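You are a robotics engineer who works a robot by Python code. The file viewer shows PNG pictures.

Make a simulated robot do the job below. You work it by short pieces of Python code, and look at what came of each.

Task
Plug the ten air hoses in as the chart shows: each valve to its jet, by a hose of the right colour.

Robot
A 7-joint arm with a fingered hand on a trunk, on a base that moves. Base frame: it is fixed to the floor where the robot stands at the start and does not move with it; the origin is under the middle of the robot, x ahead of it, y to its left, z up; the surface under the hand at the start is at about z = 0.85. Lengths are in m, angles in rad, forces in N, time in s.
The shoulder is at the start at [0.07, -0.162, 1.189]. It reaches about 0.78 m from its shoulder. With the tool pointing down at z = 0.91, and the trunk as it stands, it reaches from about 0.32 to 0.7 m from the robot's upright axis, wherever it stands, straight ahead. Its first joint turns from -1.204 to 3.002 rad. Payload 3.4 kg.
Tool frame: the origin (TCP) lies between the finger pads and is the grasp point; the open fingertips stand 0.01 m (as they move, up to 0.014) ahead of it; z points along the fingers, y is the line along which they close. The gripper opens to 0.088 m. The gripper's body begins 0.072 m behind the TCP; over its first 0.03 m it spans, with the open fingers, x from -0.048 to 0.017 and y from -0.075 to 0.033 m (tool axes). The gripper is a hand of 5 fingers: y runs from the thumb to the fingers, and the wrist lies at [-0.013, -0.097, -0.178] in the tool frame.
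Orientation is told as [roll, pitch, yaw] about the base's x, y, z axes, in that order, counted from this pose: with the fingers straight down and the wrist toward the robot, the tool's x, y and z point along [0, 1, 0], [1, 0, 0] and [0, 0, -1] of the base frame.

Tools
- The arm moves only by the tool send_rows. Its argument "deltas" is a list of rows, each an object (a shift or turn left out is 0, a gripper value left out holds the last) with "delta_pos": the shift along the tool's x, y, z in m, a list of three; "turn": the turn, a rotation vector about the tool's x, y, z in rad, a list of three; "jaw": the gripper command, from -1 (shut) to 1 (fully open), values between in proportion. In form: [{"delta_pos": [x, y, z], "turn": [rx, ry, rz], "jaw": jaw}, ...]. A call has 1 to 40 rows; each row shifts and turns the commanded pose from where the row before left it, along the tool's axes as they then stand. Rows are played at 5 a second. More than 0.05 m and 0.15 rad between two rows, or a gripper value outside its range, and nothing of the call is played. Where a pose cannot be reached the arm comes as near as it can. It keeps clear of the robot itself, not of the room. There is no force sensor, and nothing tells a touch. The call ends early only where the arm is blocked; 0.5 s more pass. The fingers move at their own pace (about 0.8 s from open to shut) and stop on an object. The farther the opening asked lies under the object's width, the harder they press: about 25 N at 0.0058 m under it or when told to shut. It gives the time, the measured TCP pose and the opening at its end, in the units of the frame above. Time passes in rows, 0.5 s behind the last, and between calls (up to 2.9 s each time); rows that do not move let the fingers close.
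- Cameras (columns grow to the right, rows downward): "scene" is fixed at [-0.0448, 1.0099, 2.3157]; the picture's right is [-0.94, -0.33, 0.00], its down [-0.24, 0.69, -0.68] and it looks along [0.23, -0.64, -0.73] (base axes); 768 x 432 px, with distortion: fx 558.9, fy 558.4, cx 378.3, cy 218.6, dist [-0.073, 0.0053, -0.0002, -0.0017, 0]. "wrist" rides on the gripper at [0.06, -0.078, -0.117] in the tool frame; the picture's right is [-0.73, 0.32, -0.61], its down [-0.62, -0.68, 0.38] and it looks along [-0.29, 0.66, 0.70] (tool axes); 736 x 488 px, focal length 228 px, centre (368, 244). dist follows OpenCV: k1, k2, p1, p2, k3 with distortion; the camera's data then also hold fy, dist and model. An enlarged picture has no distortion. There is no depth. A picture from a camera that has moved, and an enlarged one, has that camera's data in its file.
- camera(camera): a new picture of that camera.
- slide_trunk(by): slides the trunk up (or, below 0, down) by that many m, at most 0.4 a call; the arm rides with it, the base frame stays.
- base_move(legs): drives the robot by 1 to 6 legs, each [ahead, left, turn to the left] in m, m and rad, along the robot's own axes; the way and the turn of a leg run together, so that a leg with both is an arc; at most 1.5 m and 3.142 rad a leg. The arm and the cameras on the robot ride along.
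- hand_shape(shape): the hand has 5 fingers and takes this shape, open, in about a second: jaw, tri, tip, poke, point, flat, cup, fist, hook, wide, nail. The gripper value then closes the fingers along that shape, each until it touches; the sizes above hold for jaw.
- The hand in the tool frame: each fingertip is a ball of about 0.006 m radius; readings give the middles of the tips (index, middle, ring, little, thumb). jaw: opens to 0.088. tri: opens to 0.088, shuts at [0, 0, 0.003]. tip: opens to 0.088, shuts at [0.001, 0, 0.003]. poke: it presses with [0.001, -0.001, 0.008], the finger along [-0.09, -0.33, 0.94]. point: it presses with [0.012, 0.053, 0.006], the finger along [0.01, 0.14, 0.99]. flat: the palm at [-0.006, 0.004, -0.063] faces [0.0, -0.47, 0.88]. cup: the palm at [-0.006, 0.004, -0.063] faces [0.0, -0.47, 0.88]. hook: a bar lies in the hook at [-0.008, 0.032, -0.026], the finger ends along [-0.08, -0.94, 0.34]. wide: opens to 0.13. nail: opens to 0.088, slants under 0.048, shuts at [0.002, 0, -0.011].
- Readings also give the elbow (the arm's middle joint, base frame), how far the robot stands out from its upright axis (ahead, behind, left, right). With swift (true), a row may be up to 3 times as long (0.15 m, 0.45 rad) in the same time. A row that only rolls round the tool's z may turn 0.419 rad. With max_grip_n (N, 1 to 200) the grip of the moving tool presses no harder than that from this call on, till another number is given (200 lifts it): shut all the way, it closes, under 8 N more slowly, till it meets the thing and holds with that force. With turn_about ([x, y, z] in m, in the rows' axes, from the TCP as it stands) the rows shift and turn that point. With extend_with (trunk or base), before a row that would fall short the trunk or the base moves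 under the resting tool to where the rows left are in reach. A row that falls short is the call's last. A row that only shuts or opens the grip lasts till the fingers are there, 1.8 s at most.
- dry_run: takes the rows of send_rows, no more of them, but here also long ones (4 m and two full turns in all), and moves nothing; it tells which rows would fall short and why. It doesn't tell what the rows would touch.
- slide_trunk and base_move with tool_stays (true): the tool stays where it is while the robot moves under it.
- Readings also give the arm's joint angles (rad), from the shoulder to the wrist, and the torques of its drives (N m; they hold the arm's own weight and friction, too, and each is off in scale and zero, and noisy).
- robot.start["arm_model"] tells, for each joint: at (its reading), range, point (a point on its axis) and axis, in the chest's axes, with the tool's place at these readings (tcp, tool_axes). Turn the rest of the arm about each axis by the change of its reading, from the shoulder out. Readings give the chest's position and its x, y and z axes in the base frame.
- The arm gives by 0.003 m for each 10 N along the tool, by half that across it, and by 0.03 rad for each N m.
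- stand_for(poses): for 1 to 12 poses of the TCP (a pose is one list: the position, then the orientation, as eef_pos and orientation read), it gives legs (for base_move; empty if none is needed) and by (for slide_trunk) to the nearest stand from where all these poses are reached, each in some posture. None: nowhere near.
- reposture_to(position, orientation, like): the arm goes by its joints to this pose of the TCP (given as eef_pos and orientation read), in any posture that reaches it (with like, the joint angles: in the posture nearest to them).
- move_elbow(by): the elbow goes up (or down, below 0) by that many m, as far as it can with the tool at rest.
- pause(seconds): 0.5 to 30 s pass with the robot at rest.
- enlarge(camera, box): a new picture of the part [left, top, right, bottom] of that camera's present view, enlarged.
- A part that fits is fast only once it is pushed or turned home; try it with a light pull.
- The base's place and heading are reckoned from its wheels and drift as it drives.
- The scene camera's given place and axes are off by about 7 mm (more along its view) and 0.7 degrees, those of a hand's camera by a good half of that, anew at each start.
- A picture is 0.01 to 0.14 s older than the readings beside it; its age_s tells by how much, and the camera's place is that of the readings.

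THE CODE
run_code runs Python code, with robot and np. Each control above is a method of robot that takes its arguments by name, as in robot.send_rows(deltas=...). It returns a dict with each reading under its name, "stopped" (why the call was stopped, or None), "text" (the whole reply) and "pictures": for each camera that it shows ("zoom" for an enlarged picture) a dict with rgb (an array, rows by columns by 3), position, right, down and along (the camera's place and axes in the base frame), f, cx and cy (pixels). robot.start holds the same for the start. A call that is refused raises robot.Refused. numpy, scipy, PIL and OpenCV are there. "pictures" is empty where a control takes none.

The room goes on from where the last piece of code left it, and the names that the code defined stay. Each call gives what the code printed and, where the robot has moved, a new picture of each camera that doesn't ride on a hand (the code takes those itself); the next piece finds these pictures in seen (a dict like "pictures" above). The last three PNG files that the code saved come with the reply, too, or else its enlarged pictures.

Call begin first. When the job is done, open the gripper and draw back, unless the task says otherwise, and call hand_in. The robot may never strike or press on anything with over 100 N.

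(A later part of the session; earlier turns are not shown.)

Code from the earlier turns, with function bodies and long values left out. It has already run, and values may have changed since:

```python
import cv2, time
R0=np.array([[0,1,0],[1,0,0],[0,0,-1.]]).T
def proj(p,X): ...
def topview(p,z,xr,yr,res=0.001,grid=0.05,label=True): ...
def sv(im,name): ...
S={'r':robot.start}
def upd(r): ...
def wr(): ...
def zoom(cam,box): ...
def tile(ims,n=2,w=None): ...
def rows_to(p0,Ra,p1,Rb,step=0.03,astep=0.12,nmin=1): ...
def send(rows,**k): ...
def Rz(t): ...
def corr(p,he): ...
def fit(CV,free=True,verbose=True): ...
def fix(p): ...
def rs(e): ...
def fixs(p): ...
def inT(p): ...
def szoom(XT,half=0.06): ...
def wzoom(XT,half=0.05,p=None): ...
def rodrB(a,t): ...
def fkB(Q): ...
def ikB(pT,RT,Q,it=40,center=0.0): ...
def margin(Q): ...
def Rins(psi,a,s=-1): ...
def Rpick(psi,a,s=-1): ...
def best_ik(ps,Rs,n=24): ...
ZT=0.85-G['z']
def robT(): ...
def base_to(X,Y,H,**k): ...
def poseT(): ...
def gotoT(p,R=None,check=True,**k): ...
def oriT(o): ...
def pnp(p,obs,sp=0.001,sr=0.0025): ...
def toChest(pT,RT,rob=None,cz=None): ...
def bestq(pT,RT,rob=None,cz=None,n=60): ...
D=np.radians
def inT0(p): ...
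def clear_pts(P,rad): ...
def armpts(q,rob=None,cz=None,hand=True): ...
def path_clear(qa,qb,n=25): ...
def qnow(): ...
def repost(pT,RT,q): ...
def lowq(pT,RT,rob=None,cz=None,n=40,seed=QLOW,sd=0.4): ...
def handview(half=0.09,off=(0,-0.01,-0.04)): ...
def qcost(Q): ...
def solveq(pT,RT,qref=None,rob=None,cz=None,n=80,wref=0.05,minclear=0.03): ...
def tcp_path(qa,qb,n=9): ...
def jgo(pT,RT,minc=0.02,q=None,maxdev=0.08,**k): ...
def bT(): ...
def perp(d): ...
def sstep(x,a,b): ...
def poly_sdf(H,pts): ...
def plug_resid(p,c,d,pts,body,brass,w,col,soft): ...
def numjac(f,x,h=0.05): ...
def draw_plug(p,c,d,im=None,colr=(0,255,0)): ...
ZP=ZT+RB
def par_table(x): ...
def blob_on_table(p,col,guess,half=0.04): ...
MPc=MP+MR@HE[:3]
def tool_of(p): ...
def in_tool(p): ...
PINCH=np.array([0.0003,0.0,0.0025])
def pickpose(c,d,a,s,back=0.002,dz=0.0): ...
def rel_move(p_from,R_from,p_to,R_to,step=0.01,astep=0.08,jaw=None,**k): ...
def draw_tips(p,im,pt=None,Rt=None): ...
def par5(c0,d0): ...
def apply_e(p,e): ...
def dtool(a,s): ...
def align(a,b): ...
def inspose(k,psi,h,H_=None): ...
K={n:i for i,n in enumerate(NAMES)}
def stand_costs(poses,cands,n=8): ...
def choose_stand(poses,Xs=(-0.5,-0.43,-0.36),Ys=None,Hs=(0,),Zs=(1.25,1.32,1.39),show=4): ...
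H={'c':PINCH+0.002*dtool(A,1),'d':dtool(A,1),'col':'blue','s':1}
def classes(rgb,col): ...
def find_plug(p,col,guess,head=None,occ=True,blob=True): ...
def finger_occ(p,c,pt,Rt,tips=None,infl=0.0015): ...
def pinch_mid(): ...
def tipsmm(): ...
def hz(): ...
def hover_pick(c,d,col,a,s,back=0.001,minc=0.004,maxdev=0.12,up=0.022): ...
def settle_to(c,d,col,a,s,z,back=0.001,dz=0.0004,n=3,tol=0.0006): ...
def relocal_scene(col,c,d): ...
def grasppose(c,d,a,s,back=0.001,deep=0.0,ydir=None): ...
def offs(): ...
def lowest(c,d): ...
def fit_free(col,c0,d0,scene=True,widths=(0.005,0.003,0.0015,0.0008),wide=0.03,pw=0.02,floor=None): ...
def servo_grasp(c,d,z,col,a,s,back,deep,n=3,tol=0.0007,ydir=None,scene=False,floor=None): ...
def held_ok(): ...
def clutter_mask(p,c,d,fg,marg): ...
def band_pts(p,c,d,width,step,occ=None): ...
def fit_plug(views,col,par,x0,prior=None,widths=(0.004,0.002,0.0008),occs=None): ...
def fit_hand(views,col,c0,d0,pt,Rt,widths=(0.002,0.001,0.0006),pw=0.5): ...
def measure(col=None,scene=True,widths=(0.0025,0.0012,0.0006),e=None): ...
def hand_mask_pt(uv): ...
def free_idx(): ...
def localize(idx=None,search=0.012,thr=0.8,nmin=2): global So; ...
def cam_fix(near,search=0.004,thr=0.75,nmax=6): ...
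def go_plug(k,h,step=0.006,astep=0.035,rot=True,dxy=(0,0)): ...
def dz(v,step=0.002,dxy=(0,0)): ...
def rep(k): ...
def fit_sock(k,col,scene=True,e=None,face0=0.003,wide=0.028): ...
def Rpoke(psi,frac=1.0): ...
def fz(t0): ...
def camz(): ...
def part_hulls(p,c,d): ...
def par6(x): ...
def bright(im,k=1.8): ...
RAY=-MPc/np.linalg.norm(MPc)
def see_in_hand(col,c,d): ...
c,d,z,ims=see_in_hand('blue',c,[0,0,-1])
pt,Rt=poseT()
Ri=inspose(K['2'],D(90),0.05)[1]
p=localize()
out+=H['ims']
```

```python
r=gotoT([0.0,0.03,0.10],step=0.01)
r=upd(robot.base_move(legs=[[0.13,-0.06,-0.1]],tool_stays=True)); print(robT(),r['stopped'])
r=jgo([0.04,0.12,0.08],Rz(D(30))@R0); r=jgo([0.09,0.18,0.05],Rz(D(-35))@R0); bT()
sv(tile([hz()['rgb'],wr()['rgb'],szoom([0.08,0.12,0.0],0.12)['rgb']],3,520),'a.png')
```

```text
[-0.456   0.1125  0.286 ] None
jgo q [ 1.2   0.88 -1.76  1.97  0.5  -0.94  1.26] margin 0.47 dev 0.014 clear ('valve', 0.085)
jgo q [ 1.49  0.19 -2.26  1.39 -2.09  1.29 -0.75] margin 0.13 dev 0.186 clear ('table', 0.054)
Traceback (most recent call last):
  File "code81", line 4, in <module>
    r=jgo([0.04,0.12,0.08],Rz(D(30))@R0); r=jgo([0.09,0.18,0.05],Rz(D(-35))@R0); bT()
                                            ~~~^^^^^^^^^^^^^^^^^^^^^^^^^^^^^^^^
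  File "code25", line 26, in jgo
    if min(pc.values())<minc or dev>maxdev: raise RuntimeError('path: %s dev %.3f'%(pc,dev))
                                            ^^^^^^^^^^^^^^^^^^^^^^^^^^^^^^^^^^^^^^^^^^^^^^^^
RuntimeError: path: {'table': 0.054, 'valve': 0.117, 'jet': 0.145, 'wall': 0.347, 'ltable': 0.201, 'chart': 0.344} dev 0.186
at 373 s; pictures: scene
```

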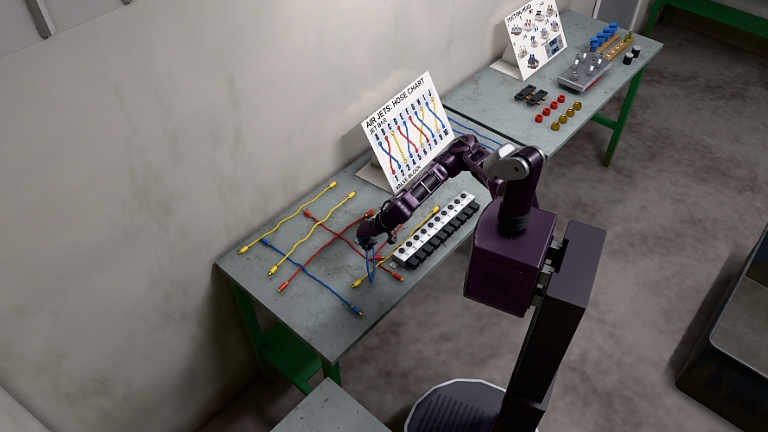

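```python
for psi in (0,-10,-20):
  for a_ in (0,15):
    q,cst=solveq(np.array([0.10,0.17,-0.025]),Rins(D(psi),D(a_),-1)); print(psi,a_,None if q is None else (q.round(2),round(margin(q),2)))
sv(tile([hz()['rgb'],wr()['rgb'],szoom([0.06,0.10,0.0],0.11)['rgb']],3,520),'a.png')
```

```text
0 0 (array([ 1.09,  0.43, -1.85,  1.34,  0.44, -1.03,  1.77]), np.float64(0.38))
0 15 (array([ 0.85,  0.57, -1.49,  1.4 ,  0.28, -0.84,  1.71]), np.float64(0.57))
-10 0 (array([ 1.15,  0.36, -1.95,  1.3 ,  0.54, -1.11,  1.96]), np.float64(0.31))
-10 15 (array([ 0.91,  0.53, -1.59,  1.41,  0.26, -0.98,  1.94]), np.float64(0.44))
-20 0 (array([ 1.24,  0.27, -2.12,  1.24,  0.71, -1.13,  2.16]), np.float64(0.28))
-20 15 (array([ 0.99,  0.47, -1.73,  1.39,  0.31, -1.09,  2.18]), np.float64(0.32))
at 373 s; pictures: a.png
```

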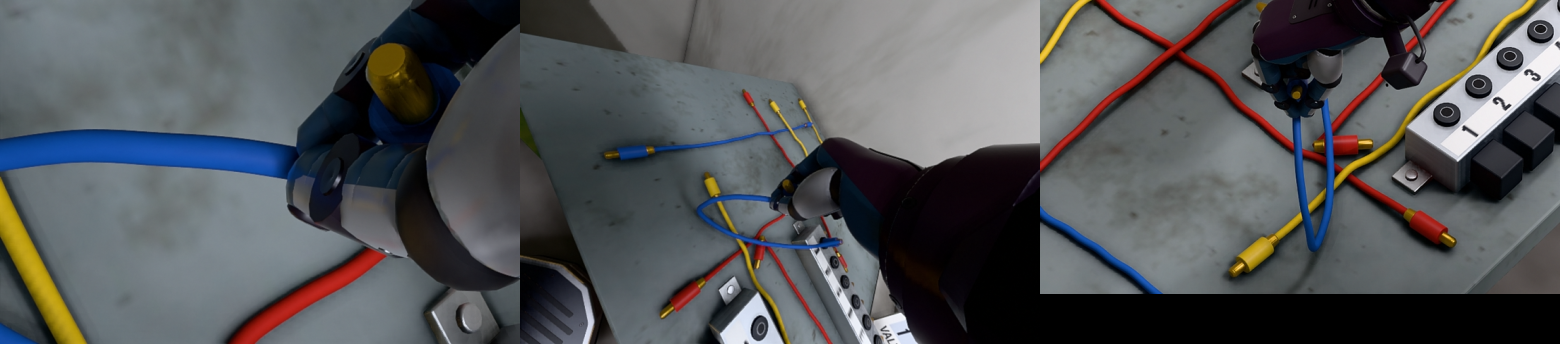

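```python
r=gotoT([0.12,0.18,0.02],Rz(D(0))@R0,step=0.008,astep=0.04); bT()
r=gotoT([0.13,0.185,-0.028],Rz(D(-25))@R0,step=0.006,astep=0.04); bT()
r=send([{'jaw':-0.2},{},{},{},{},{}]); r=upd(robot.pause(seconds=4)); r=dz(0.07,step=0.01)
h=szoom([0.08,0.13,-0.02],0.12)
sv(tile([wr()['rgb'],topview(h,ZP,(-0.08,0.25),(-0.05,0.3),0.0006,0.05)],2),'a.png')
```

```text
t 376.1 T [0.119  0.1827 0.0204] ori [-0.001  0.003  0.003] w 0.0 q [ 1.07  0.45 -1.62  1.38  0.47 -1.15  1.57] cz 1.3327 
t 378.9 T [ 0.1309  0.1839 -0.0291] ori [-0.002  0.    -0.439] w 0.0 q [ 0.97  0.21 -1.54  0.96  0.43 -1.25  1.82] cz 1.3327
at 387 s; pictures: scene, a.png
```

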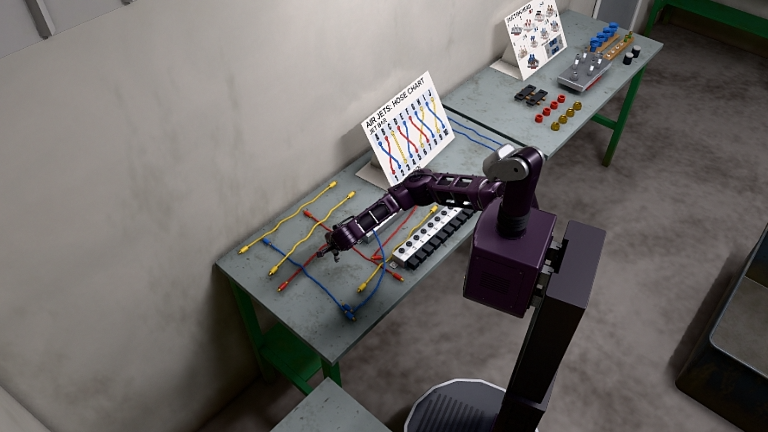

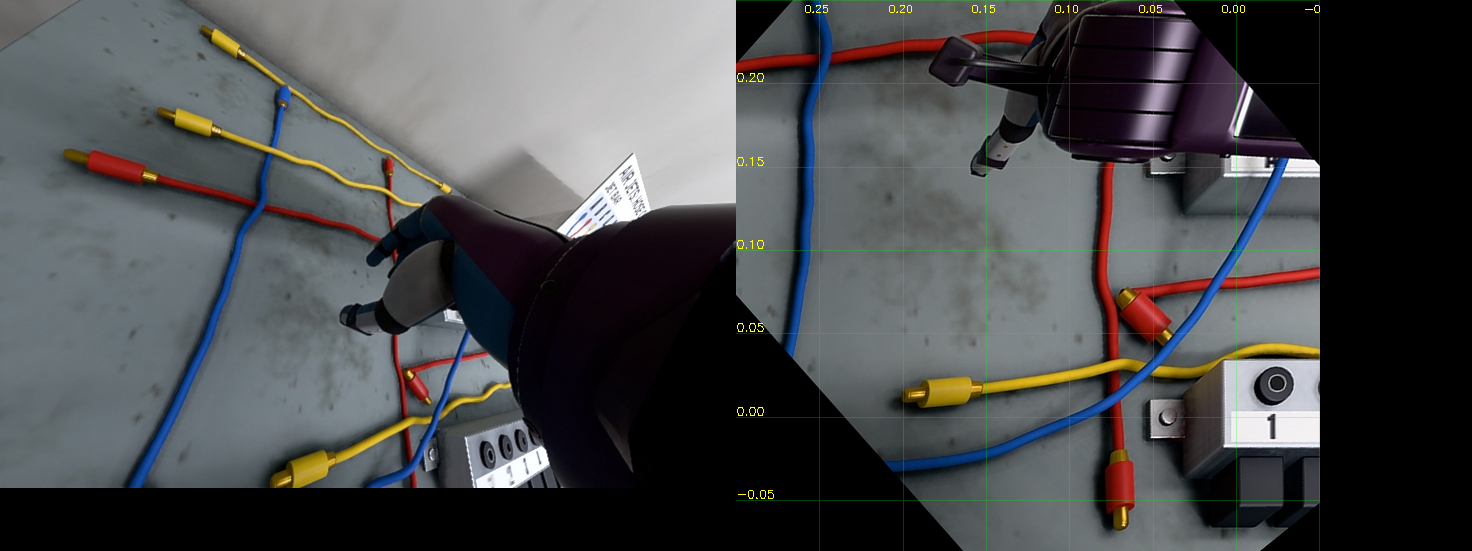

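```python
r=jgo([0.08,0.05,0.12],Rz(D(10))@R0); r=jgo([0.05,-0.25,0.16],oriT([0,0.1,0.1]),maxdev=0.12); p=localize()
def tmap(xr=(-0.15,0.47),yr=(-0.8,0.45),res=0.001,z=None):
    ps=inT(fixs(robot.start['pictures']['scene'])); z=ZP if z is None else z
    out=None; nx=max(1,int(round((xr[1]-xr[0])/(res*330)))); ny=max(1,int(round((yr[1]-yr[0])/(res*450))))
    for i in range(nx):
        for j in range(ny):
            xs=np.linspace(xr[0],xr[1],nx+1)[i:i+2]; ys=np.linspace(yr[0],yr[1],ny+1)[j:j+2]
            uv=proj(ps,[[x,y,z] for x in xs for y in ys]); lo=np.maximum(uv.min(0)-3,0); hi=np.minimum(uv.max(0)+3,[768,432])
            im=topview(inT(fixs(zoom('scene',[lo[0],lo[1],hi[0],hi[1]]))),z,xr,yr,res,0)
            X=np.arange(xr[1],xr[0],-res)[:,None]; Y=np.arange(yr[1],yr[0],-res)[None,:]
            m=(X>=xs[0]-1e-6)&(X<=xs[1]+1e-6)&(Y>=ys[0]-1e-6)&(Y<=ys[1]+1e-6)
            out=im if out is None else np.where(m[...,None],im,out)
    im=np.ascontiguousarray(bright(out,1.15)); ov=im.copy(); g=0.05
    for x in np.arange(np.ceil(xr[0]/g),np.floor(xr[1]/g)+1)*g: rr=int(round((xr[1]-x)/res)); cv2.line(ov,(0,rr),(im.shape[1],rr),(0,255,0),1)
    for y in np.arange(np.ceil(yr[0]/g),np.floor(yr[1]/g)+1)*g: cc=int(round((yr[1]-y)/res)); cv2.line(ov,(cc,0),(cc,im.shape[0]),(0,255,0),1)
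    im=cv2.addWeighted(ov,0.2,im,0.8,0)
    for x in np.arange(np.ceil(xr[0]/g),np.floor(xr[1]/g)+1)*g: cv2.putText(im,'%.2f'%x,(0,int(round((xr[1]-x)/res))+4),0,0.4,(255,255,255),1)
    for y in np.arange(np.ceil(yr[0]/g),np.floor(yr[1]/g)+1)*g: cv2.putText(im,'%.2f'%y,(int(round((yr[1]-y)/res))-17,12),0,0.36,(255,255,255),1)
    return im
sv(tmap((-0.13,0.47),(-0.4,0.45),0.0008),'a.png')
```

```text
jgo q [ 1.42  1.01 -1.89  2.    0.6  -1.04  1.48] margin 0.38 dev 0.028 clear ('table', 0.077)
jgo q [ 0.9   1.72 -1.31  1.76  1.38 -0.64  0.38] margin 0.75 dev 0.036 clear ('valve', 0.104)
localized ['1', '2', '3', 'B', 'C', 'D', 'E', 'F', 'G', 'H'] res 0.02 shift [ 0.5 -1.6 -0.9] turn [-0.7  0.9  1.6]
at 391 s; pictures: scene, a.png
```

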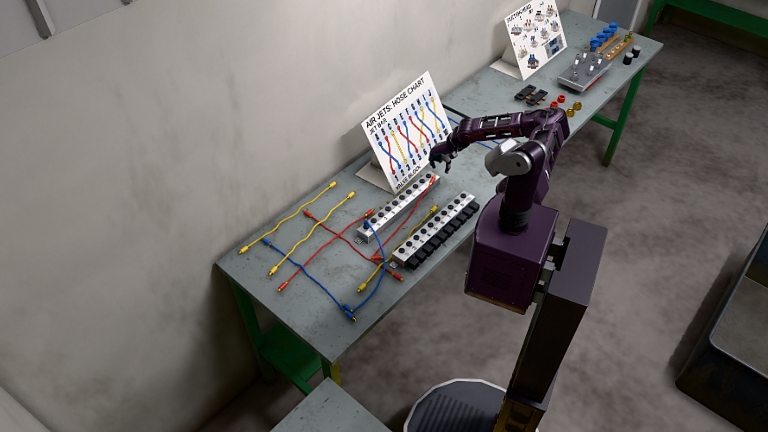

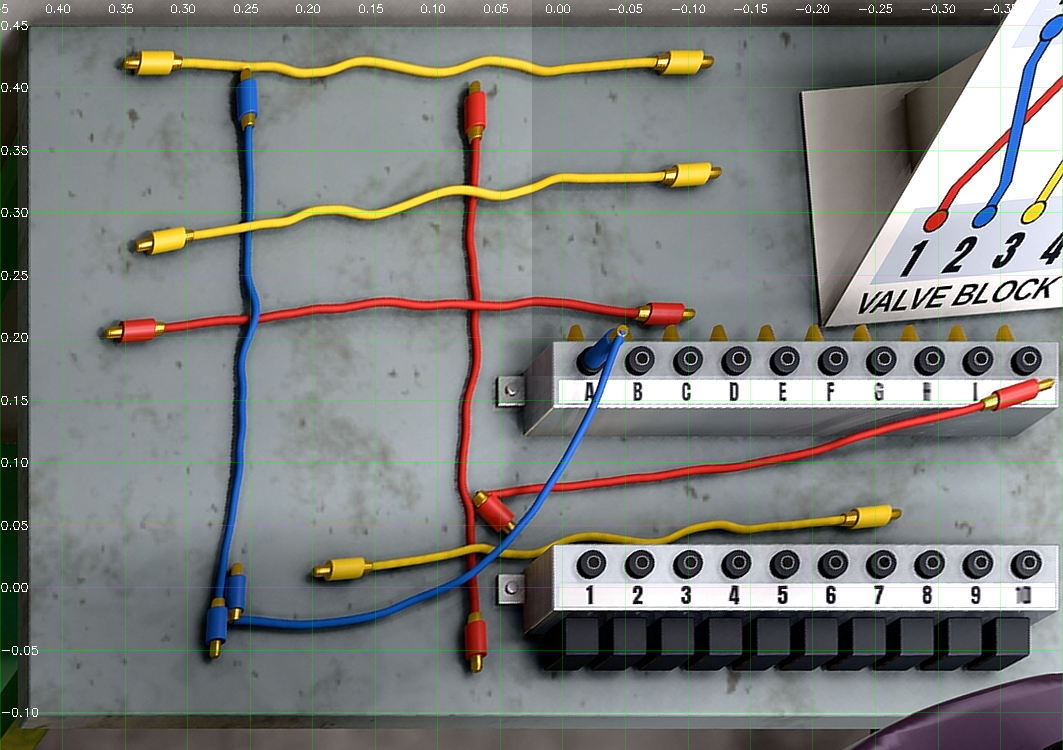

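```python
def hose_dir(views,col,c,d,L=(0.006,0.024),el=(-60,40),az=None):
    E=c-0.021*d; DT=[]
    for p in views:
        b,_=classes(p['rgb'],col); m=(b>0.5).astype(np.uint8); m=cv2.morphologyEx(m,cv2.MORPH_CLOSE,np.ones((3,3),np.uint8))
        px=p['f']/((E-p['position'])@p['along']); dt=cv2.distanceTransform(m,cv2.DIST_L2,5)/px
        mm=np.zeros_like(m); [cv2.fillConvexPoly(mm,Hh.round().astype(np.int32),1) for Hh in part_hulls(p,c,d)]
        dt=np.minimum(dt,0.0034); dt[mm>0]=0.0012; DT.append(dt.astype(np.float32))
    ts=np.linspace(L[0],L[1],10)
    A_,E_=np.meshgrid(D(np.arange(-180,180,1.5) if az is None else np.arange(az[0],az[1],1.0)),D(np.arange(el[0],el[1]+0.1,1.5)))
    U=np.c_[(np.cos(E_)*np.cos(A_)).ravel(),(np.cos(E_)*np.sin(A_)).ravel(),np.sin(E_).ravel()]
    sc=np.zeros(len(U))
    for p,dt in zip(views,DT):
        uv=proj(p,(E+U[:,None]*ts[None,:,None]).reshape(-1,3)).astype(np.float32).reshape(len(U),len(ts),2)
        sc+=cv2.remap(dt,uv[...,0],uv[...,1],cv2.INTER_LINEAR).mean(1)
    sc-=0.0002*np.abs(U[:,2]+0.1)
    k=sc.argmax(); return E,U[k],sc[k]/len(views)
def draw_hose(p,E,u,im):
    a_,b_=proj(p,[E,E+0.024*u]).round().astype(int); cv2.line(im,tuple(a_.tolist()),tuple(b_.tolist()),(255,255,255),1,cv2.LINE_AA); return im
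def fit_free(col,c0,d0,scene=True,widths=(0.005,0.003,0.0015,0.0008),wide=0.03,pw=0.02,floor=None,quiet=False):
    c0=np.array(c0,float); z=wzoom(c0,wide); pt,Rt=tool_of(z); vs=[z]+([szoom(c0,0.04)] if scene else []); par=par5(c0,np.array(d0,float)/np.linalg.norm(d0))
    def prior(x):
        r=np.r_[x[:3]*pw,x[3:]*pw]
        return r if floor is None else np.r_[r,(lowest(*par(x))-floor)/0.0007*1.0]
    x,e=fit_plug(vs,col,par,np.zeros(5),prior,widths,[finger_occ(v,c0,pt,Rt) for v in vs]); c,d=par(x)
    if not quiet: print('free plug',c.round(4),d.round(3),'fit %.2f'%e,'low %.1f'%((lowest(c,d)-ZT)*1000))
    S['vs']=vs; S['fit']=e
    return c,d,z,[draw_plug(v,c,d) for v in vs]
base_to(-0.45,-0.05,0.0); p=localize()
r=jgo([0.11,-0.36,0.06],Rz(D(10))@R0); bT()
c,d,z,ims=fit_free('red',[0.138,-0.335,0.003],[0.37,-0.93,0],wide=0.04,widths=(0.008,0.005,0.003,0.0015,0.0008))
E,u,sc=hose_dir(S['vs'],'red',c,d); print(E,u,sc)
sv(tile([draw_hose(v,E,u,im) for v,im in zip(S['vs'],ims)],2),'a.png')
```

```text
base [-0.4472 -0.0543  0.0036] None
localized ['8', '9', '10', 'G', 'H', 'I', 'J'] res 0.01 shift [ 0.7 -3.5  1.3] turn [-0.4  2.5  4.2]
jgo q [ 1.    0.99 -1.44  1.36  1.06 -0.55  0.42] margin 0.86 dev 0.024 clear ('jet', 0.055)
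t 396.3 T [ 0.1081 -0.3585  0.0604] ori [0.001 0.004 0.178] w 0.0358 q [ 1.03  0.99 -1.49  1.37  1.06 -0.54  0.44] cz 1.3447 
free plug [ 0.1268 -0.3221  0.0054] [ 0.208 -0.936  0.285] fit 0.20 low 40.1
[ 0.1225 -0.3025 -0.0006] [-0.0966  0.9188 -0.3827] 0.0028430684214194985
at 396 s; pictures: scene, a.png
```

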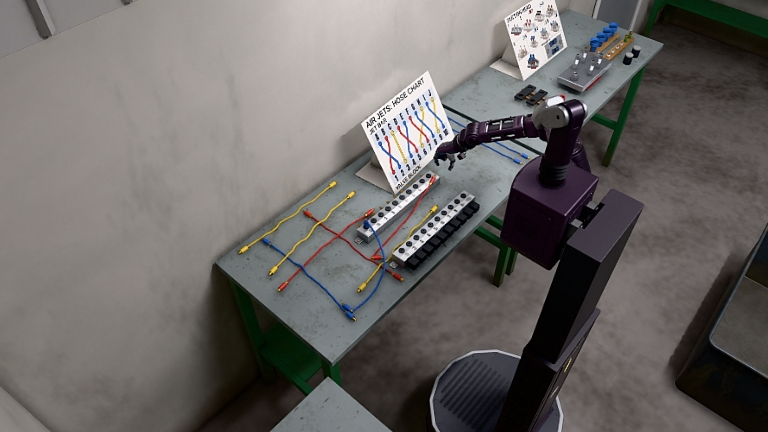

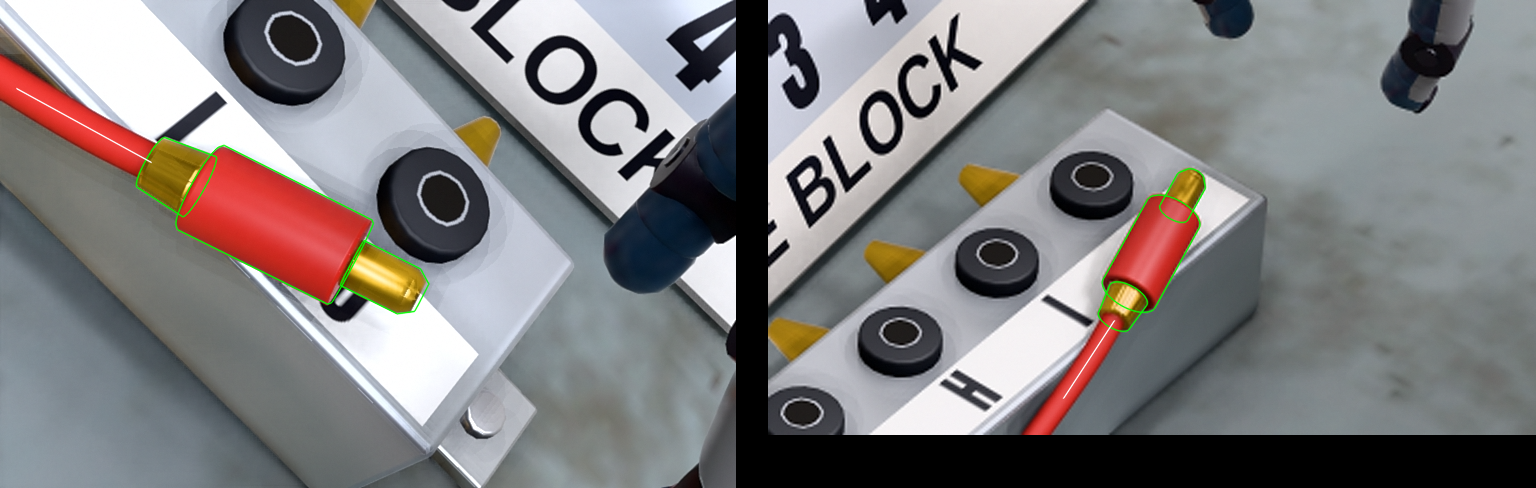

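```python
A=D(56); pg,Rg,ct=grasppose(c,d,A,-1,0.001,0.0013)
choose_stand([(pg,Rg),(pg+[0,0,0.06],Rg),inspose(K['B'],D(-25),0),inspose(K['B'],D(-25),0.06)],Xs=(-0.5,-0.45),Ys=(-0.15,-0.05,0.05),Zs=(1.3,1.35,1.4))
q,cst=solveq(pg,Rg); print(q,cst,clear_pts(*armpts(q)))
r=send([{'jaw':-0.36}])
r=jgo(pg+[0,0,0.024],Rg,minc=0.005); bT()
c,d,z,ims=fit_free('red',c,d,scene=False)
ims+=servo_grasp(c,d,z,'red',A,-1,0.001,0.0013,n=3,tol=0.0008); bT(); print(tipsmm())
sv(tile(ims,2,600),'a.png')
```

```text
here [ 0.55  1.41 20.   20.  ] [(1.3, [1.12, 2.38, 20.0, 20.0]), (1.35, [0.52, 1.44, 20.0, 20.0]), (1.4, [0.44, 0.57, 20.0, 20.0])]
[-0.45  0.05  0.    1.3 ] [ 0.35  0.69 20.    5.8 ]
[-0.45  0.05  0.    1.4 ] [ 0.37  0.25 20.   20.  ]
[-0.45  0.05  0.    1.35] [ 0.25  0.38 20.   20.  ]
[-0.5   0.05  0.    1.3 ] [ 0.28  0.4  20.   20.  ]
[ 0.366   0.2628 -0.4292  1.2359 -0.5884 -0.9454  0.1513] 0.4639333004638697 {'table': 0.043796236946538454, 'valve': 0.014607203521372757, 'jet': 0.0014300322946455583, 'wall': 0.3092792700597625, 'ltable': 0.6565014516955465, 'chart': 0.07658501298352301}
jgo q [ 0.49  0.46 -0.77  1.34 -0.38 -1.13  0.33] margin 0.29 dev 0.035 clear ('jet', 0.023)
t 399.4 T [ 0.1262 -0.3192  0.0292] ori [-0.883  0.001  0.219] w 0.0288 q [ 0.48  0.45 -0.76  1.34 -0.39 -1.13  0.32] cz 1.3435 
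free plug [ 0.1263 -0.3211  0.0053] [ 0.209 -0.933  0.293] fit 0.18 low 39.9
 off [19.6  0.9 14.5] ang 0.01
free plug [ 0.127  -0.3214  0.0035] [ 0.219 -0.931  0.292] fit 0.16 low 38.2
 off [-0.2 -0.2  0.2] ang 0.00
out -1.3 along 1.3 tcp z 0.0037
t 401.1 T [ 0.1275 -0.3195  0.004 ] ori [-0.89  -0.001  0.225] w 0.0288 q [ 0.48  0.41 -0.77  1.23 -0.45 -1.05  0.38] cz 1.3435 
[[0.2, 19.5, 2.8], [-6.9, -2.1, -38.8], [-0.1, -20.6, 3.5]]
at 401 s; pictures: scene, a.png
```

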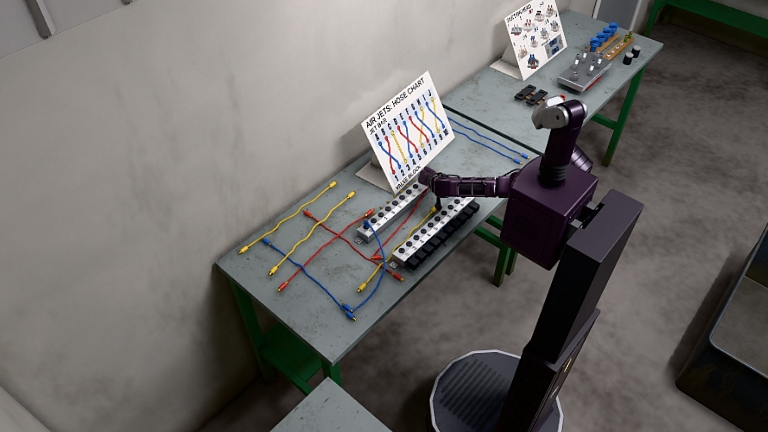

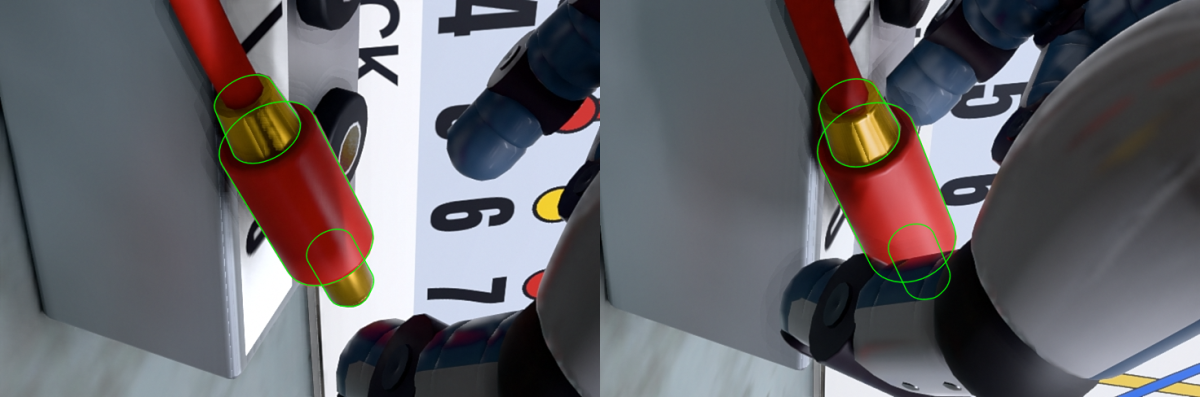

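```python
def check_hold(tol=0.003,atol=14):
    d=H['d']; n=np.cross(d,[0,1.,0])*H['s']; n/=np.linalg.norm(n); o=H['c']-PINCH
    sep=np.linalg.norm(np.array(S['r']['fingertips'][0])-S['r']['fingertips'][4])
    if abs(o@n)>tol or sep<0.018 or H['err']>0.55: raise RuntimeError('hold doubtful: out %.1f sep %.1f err %.2f'%(o@n*1000,sep*1000,H['err']))
r=send([{'jaw':-1},{},{}],max_grip_n=11); measure(scene=False); print(tipsmm()); out=list(H['ims'])
try:
    check_hold()
    r=dz(0.04,step=0.005); measure(scene=False); print(tipsmm()); out+=H['ims']
finally: sv(tile(out,2,600),'a.png')
```

```text
plug c [ 0.1276 -0.3193  0.0052] d [ 0.225 -0.923  0.311] err 0.24 | tool c [-1.5  1.  -0.6] d [-0.839  0.012  0.544] a 57.1 w 0.0084 out -3.6 along -0.1
[[0.2, 11.5, 3.9], [-7.0, -2.5, -47.6], [0.2, -10.2, 1.9]]
Traceback (most recent call last):
  File "code87", line 8, in <module>
    check_hold()
    ~~~~~~~~~~^^
  File "code87", line 5, in check_hold
    if abs(o@n)>tol or sep<0.018 or H['err']>0.55: raise RuntimeError('hold doubtful: out %.1f sep %.1f err %.2f'%(o@n*1000,sep*1000,H['err']))
                                                   ^^^^^^^^^^^^^^^^^^^^^^^^^^^^^^^^^^^^^^^^^^^^^^^^^^^^^^^^^^^^^^^^^^^^^^^^^^^^^^^^^^^^^^^^^^^^
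RuntimeError: hold doubtful: out -3.6 sep 21.8 err 0.24
at 403 s; pictures: scene, a.png
```

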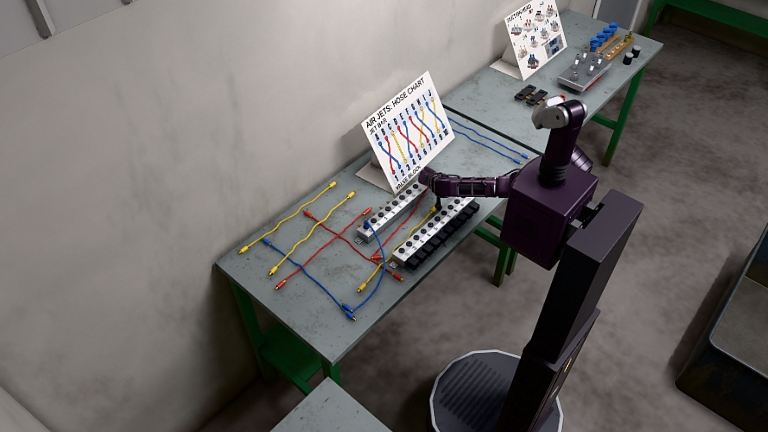

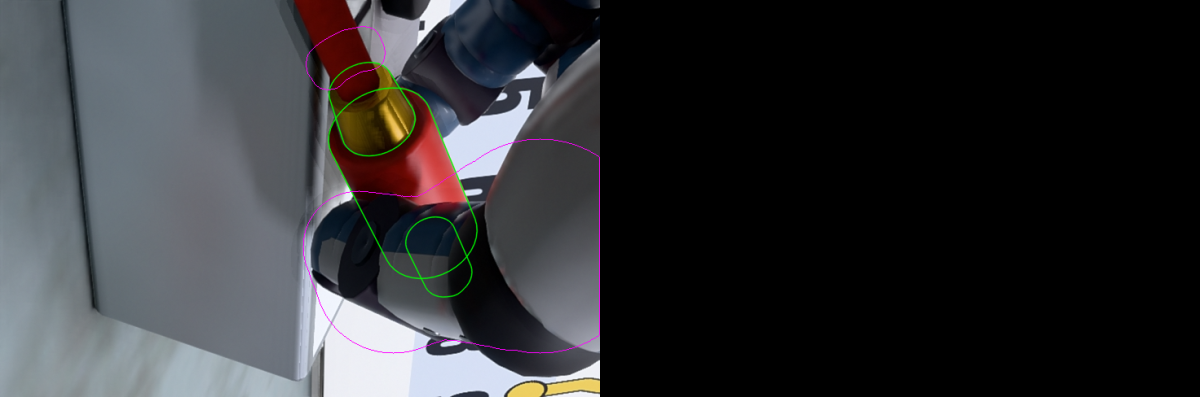

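```python
r=upd(robot.pause(seconds=4)); measure(scene=False); out=list(H['ims']); print(tipsmm())
r=send([{'jaw':-0.36},{},{}]); 
c,d,z,ims=fit_free('red',c,d,scene=False)
ims=servo_grasp(c,d,z,'red',A,-1,0.001,0.0,n=3,tol=0.0006)
r=send([{'jaw':-1},{},{}],max_grip_n=11); measure(scene=False); print(tipsmm()); out+=ims+H['ims']
r=upd(robot.pause(seconds=3)); measure(scene=False)
sv(tile(out,3,520),'a.png')
```

```text
plug c [ 0.1273 -0.3191  0.005 ] d [ 0.206 -0.929  0.308] err 0.21 | tool c [-1.2  0.8 -0.6] d [-0.837 -0.009  0.547] a 56.9 w 0.0084 out -3.4 along -0.4
[[0.2, 11.5, 3.9], [-7.2, -2.7, -49.7], [0.9, -10.0, 2.0]]
free plug [ 0.1274 -0.3209  0.0034] [ 0.225 -0.931  0.288] fit 0.17 low 38.1
 off [-0.6  0.4 -1.2] ang 0.01
free plug [ 0.1277 -0.3215  0.0045] [ 0.231 -0.932  0.281] fit 0.16 low 39.3
 off [-0.1  1.   0.4] ang 0.01
free plug [ 0.1285 -0.3207  0.004 ] [ 0.231 -0.932  0.279] fit 0.16 low 38.8
 off [ 0.5 -0.   0.1] ang 0.01
out 0.4 along 0.6 tcp z 0.006
plug c [ 0.1262 -0.3191  0.0047] d [ 0.247 -0.926  0.286] err 0.20 | tool c [ 0.9 -2.2  1.3] d [-0.83   0.023  0.557] a 56.1 w 0.0097 out -0.7 along -1.2
[[2.0, 7.8, 3.5], [-7.6, -2.9, -47.4], [-0.6, -13.0, 1.9]]
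plug c [ 0.1252 -0.3185  0.0045] d [ 0.191 -0.945  0.265] err 0.20 | tool c [ 1.7 -2.8  0.8] d [-0.818 -0.037  0.575] a 54.9 w 0.0098 out -0.6 along -2.0
at 415 s; pictures: scene, a.png
```

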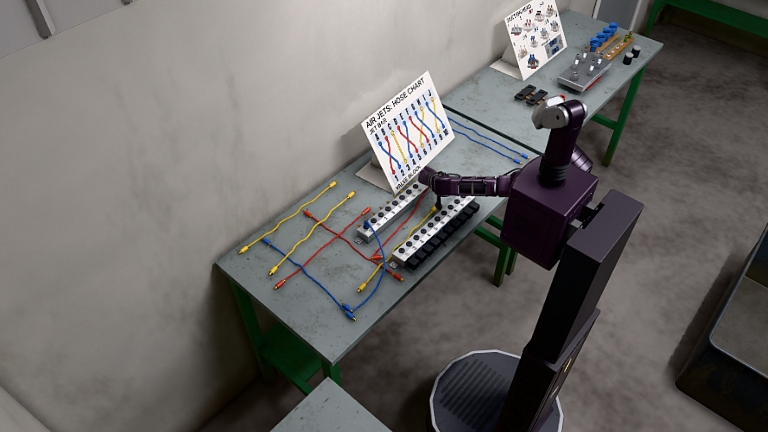

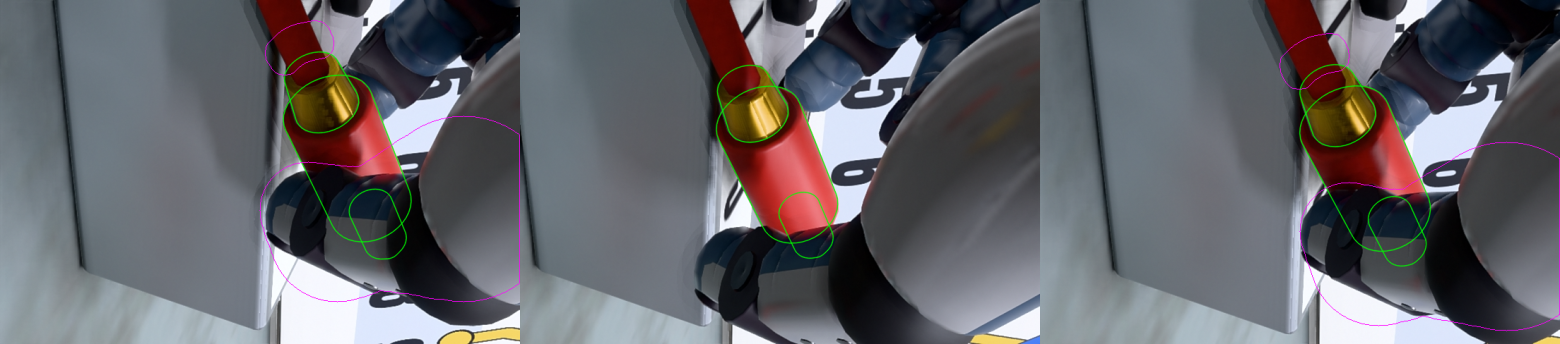

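```python
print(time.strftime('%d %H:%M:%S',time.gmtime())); bT()
out=[]
try:
    r=dz(0.045,step=0.005); measure(scene=False); out+=H['ims']; check_hold()
    r=gotoT([0.10,-0.29,0.075],Rins(D(0),D(0),-1),step=0.006,astep=0.035); bT(); measure(scene=False); out+=H['ims']; check_hold()
    r=gotoT([0.10,-0.26,0.085],Rins(D(-15),D(50),-1),step=0.006,astep=0.035); bT(); measure(); out+=H['ims']; check_hold()
    out.append(szoom([0.08,-0.12,0.02],0.15)['rgb'])
finally: sv(tile(out,3,520),'a.png')
```

```text
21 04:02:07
t 414.9 T [ 0.1289 -0.3189  0.0075] ori [-0.88   0.004  0.237] w 0.0098 q [ 0.48  0.42 -0.77  1.24 -0.43 -1.05  0.36] cz 1.3435 
plug c [ 0.1262 -0.3171  0.0499] d [ 0.184 -0.927  0.327] err 0.28 | tool c [ 0.6 -2.   0.7] d [-0.853 -0.037  0.521] a 58.6 w 0.0089 out -1.4 along -1.1
t 423.6 T [ 0.1003 -0.2904  0.076 ] ori [-0.004 -0.006  0.001] w 0.0062 q [ 0.41  0.55 -0.33  1.64  0.43 -1.23  0.35] cz 1.3362 
plug c [ 0.0953 -0.2941  0.0903] d [ 0.032 -0.968 -0.248] err 0.51 | tool c [ -4.3  -2.8 -13. ] d [-0.967  0.031  0.251] a 75.4 w 0.0062 out -16.2 along 0.5
Traceback (most recent call last):
  File "code89", line 6, in <module>
    r=gotoT([0.10,-0.29,0.075],Rins(D(0),D(0),-1),step=0.006,astep=0.035); bT(); measure(scene=False); out+=H['ims']; check_hold()
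                                                                                                                      ~~~~~~~~~~^^
  File "code87", line 5, in check_hold
    if abs(o@n)>tol or sep<0.018 or H['err']>0.55: raise RuntimeError('hold doubtful: out %.1f sep %.1f err %.2f'%(o@n*1000,sep*1000,H['err']))
                                                   ^^^^^^^^^^^^^^^^^^^^^^^^^^^^^^^^^^^^^^^^^^^^^^^^^^^^^^^^^^^^^^^^^^^^^^^^^^^^^^^^^^^^^^^^^^^^
RuntimeError: hold doubtful: out -16.2 sep 7.8 err 0.51
at 424 s; pictures: scene, a.png
```

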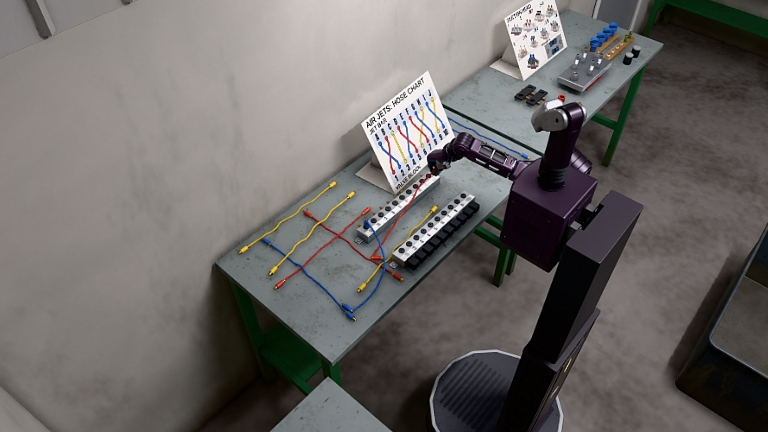

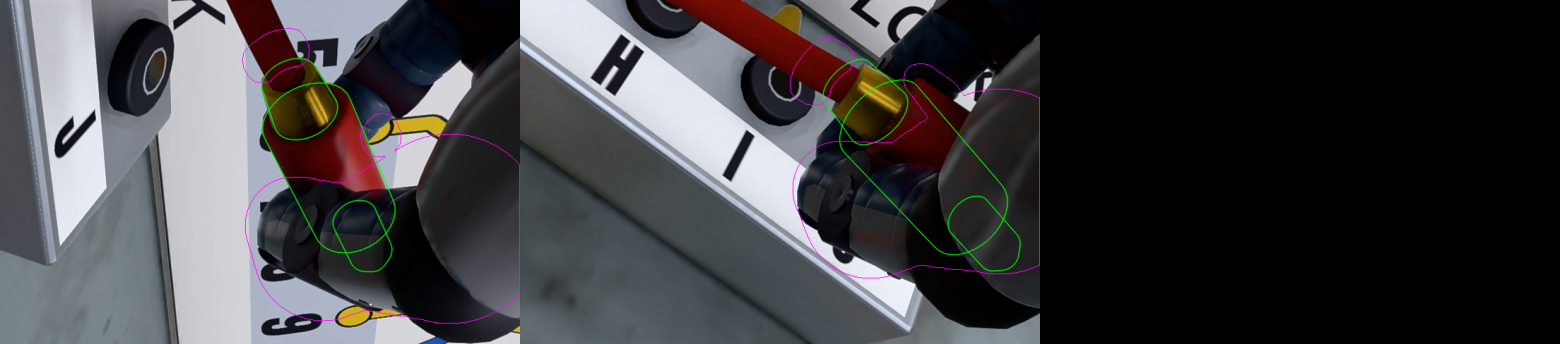

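```python
h0=handview(0.04,(0,0,-0.01))['rgb']; print(tipsmm())
r=gotoT([0.08,-0.31,-0.022],step=0.008); r=gotoT([0.08,-0.43,-0.03],step=0.008); bT()
r=send([{'jaw':-0.2},{},{},{}]); r=dz(0.08,step=0.012)
sv(tile([h0,tmap((-0.05,0.25),(-0.55,0.15),0.0008)],2),'a.png')
```

```text
[[2.1, 0.8, 2.0], [-7.3, -1.6, -49.9], [1.3, -6.7, 0.0]]
t 430.4 T [ 0.0806 -0.4293 -0.0293] ori [-0.004 -0.006  0.001] w 0.0031 q [ 0.35  0.69 -0.32  1.1   0.81 -0.72 -0.09] cz 1.3358
at 434 s; pictures: scene, a.png
```

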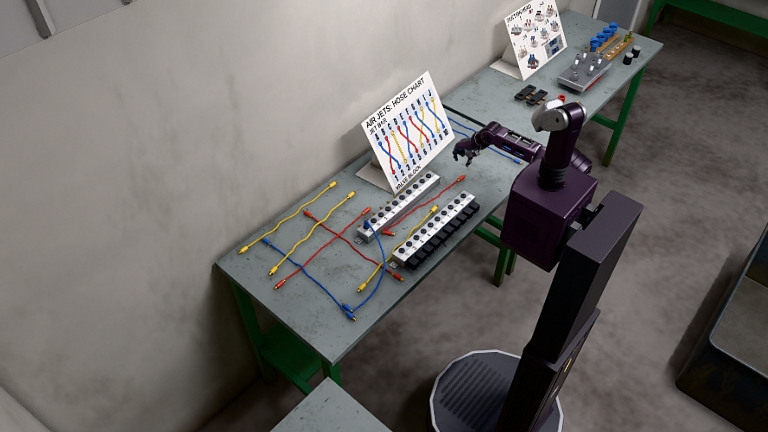

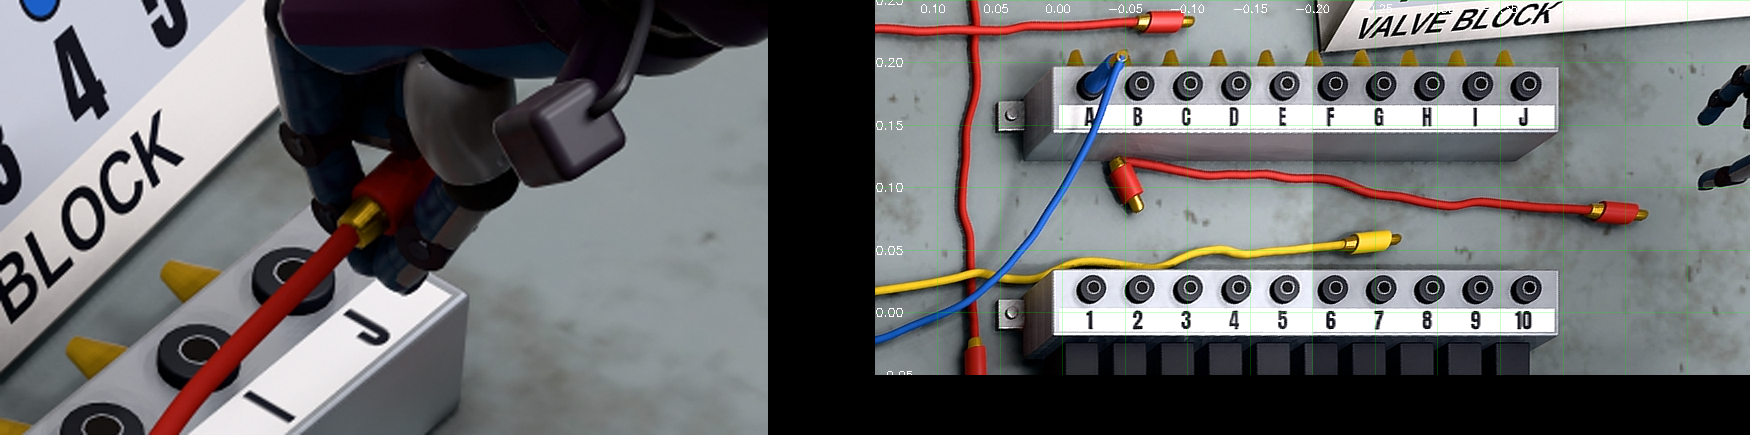

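```python
def scene_plug(col,xy,head=None,half=0.05):
    hs=szoom([xy[0],xy[1],ZP],half); c,d,e=find_plug(hs,col,xy,head,occ=False); print('scene plug',c.round(4),d.round(3),round(e,2)); return c,d,hs
c,d,hs=scene_plug('red',[0.08,-0.44],-np.pi/2)
A=D(60); r=send([{'jaw':-0.3}])
c,d,z=hover_pick(c,d,'red',A,-1)
def tq(): return np.array(S['r']['joint torques'])
def down_to(c,d,a,s,z,back=0.001,press=0.0):
    pg,Rg=pickpose(c,d,a,s,back,0.001); pt,Rt=tool_of(z); mid=np.r_[pg[:2],pt[2]-0.003]
    r=send(rows_to(pt,Rt,mid,Rg,0.01,0.08)+rows_to(mid,Rg,pg+[0,0,0.003],Rg,0.006)); t0=tq()
    H.update(s=s,c=Rg.T@(c-pg),d=Rg.T@d)
    return t0
t0=down_to(c,d,A,-1,z); H['col']='red'; out=[]
for i in range(5):
    r=dz(-0.0015); print('z',round(camz()[2]*1000,1),round(poseT()[0][2]*1000,1),'F %.1f'%fz(t0),(np.array(r['fingertips'])[[0,4]]*1000).round(1).tolist())
    if fz(t0)>6: break
c,d,z,ims=see_in_hand('red',c,d); out+=ims
r=send([{'jaw':-1},{},{}],max_grip_n=11); measure(scene=False); print(tipsmm()); out+=H['ims']
sv(tile(out,2,600),'a.png')
```

```text
scene plug [ 0.0798 -0.4412 -0.0381] [-0.093 -0.996  0.   ] 0.18
jgo q [ 0.57  0.8  -0.98  1.28  0.11 -0.96  0.75] margin 0.45 dev 0.016 clear ('table', 0.022)
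plug [ 0.0796 -0.4381 -0.0381] [-0.09  -0.996  0.   ] 0.2
z -32.7 -32.6 F -0.2 [[0.2, 21.1, 3.6], [-0.8, -21.5, 1.9]]
z -35.0 -34.4 F -1.0 [[0.2, 21.1, 3.6], [-0.8, -21.5, 1.9]]
z -36.0 -35.8 F 0.2 [[0.2, 21.1, 3.6], [-0.8, -21.5, 1.9]]
z -36.1 -35.9 F 0.7 [[0.2, 21.1, 3.6], [-0.8, -21.5, 1.9]]
z -35.8 -36.3 F 4.0 [[0.2, 21.1, 3.6], [-1.2, -21.6, 2.1]]
free plug [ 0.0793 -0.4389 -0.0377] [-0.094 -0.996 -0.002] fit 0.22 low 0.4
out -0.5 along 1.1 [-0.9 -0.2  2.6]
plug c [ 0.0803 -0.4393 -0.0377] d [-0.125 -0.991  0.044] err 0.27 | tool c [-1.2  0.5  3.1] d [-0.889 -0.032  0.458] a 62.8 w 0.0118 out -0.2 along 1.6
[[0.0, 13.6, 4.7], [-7.0, -2.7, -39.9], [0.1, -11.3, 1.7]]
at 442 s; pictures: scene, a.png
```

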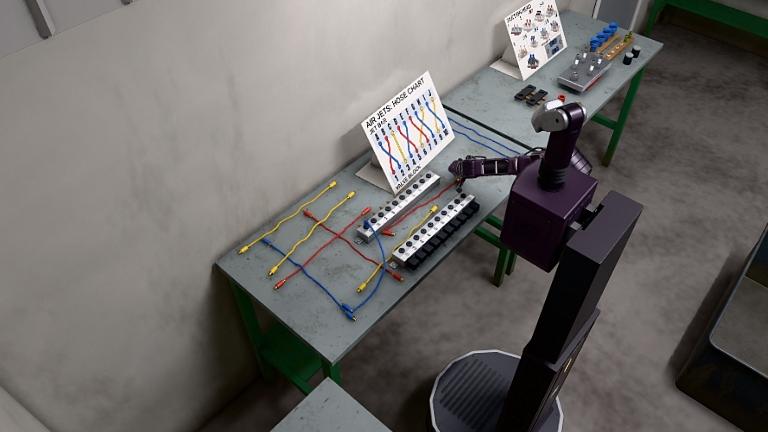

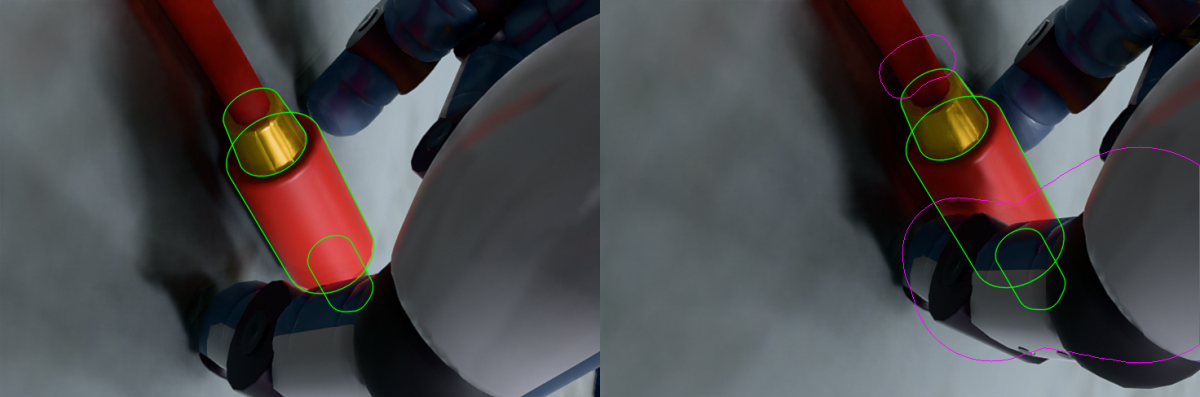

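```python
out=[]
r=dz(0.006); measure(scene=False); print(tipsmm()); out+=H['ims']
r=upd(robot.pause(seconds=2)); measure(scene=False); print(tipsmm())
for f in (14,17):
    r=send([{'jaw':-1},{},{},{},{}],max_grip_n=f); measure(scene=False); print(f,tipsmm()); out+=H['ims']
sv(tile(out,3,520),'a.png')
```

```text
plug c [ 0.0781 -0.438  -0.0338] d [-0.102 -0.994  0.039] err 0.14 | tool c [-0.2 -0.7  2.3] d [-0.888 -0.01   0.461] a 62.6 w 0.0102 out -0.4 along 0.4
[[1.5, 10.8, 3.2], [-7.0, -2.3, -47.4], [0.1, -11.3, 1.7]]
plug c [ 0.0781 -0.4378 -0.0339] d [-0.106 -0.994  0.038] err 0.14 | tool c [-0.1 -0.7  2.3] d [-0.887 -0.014  0.462] a 62.5 w 0.0096 out -0.3 along 0.3
[[1.5, 10.8, 3.2], [-7.1, -2.8, -48.2], [0.1, -11.3, 1.7]]
plug c [ 0.0781 -0.4378 -0.0337] d [-0.124 -0.991  0.044] err 0.15 | tool c [-0.2 -0.8  2.2] d [-0.89  -0.032  0.456] a 62.9 w 0.0094 out -0.5 along 0.4
14 [[-0.2, 10.2, 4.1], [-7.5, -2.4, -49.3], [-0.3, -11.1, 1.6]]
plug c [ 0.0786 -0.4377 -0.0339] d [-0.128 -0.991  0.038] err 0.15 | tool c [ 0.  -0.3  2.3] d [-0.887 -0.036  0.461] a 62.5 w 0.0107 out -0.3 along 0.2
17 [[1.1, 12.2, 4.2], [-7.5, -2.4, -49.3], [1.1, -10.9, 1.7]]
at 447 s; pictures: scene, a.png
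```

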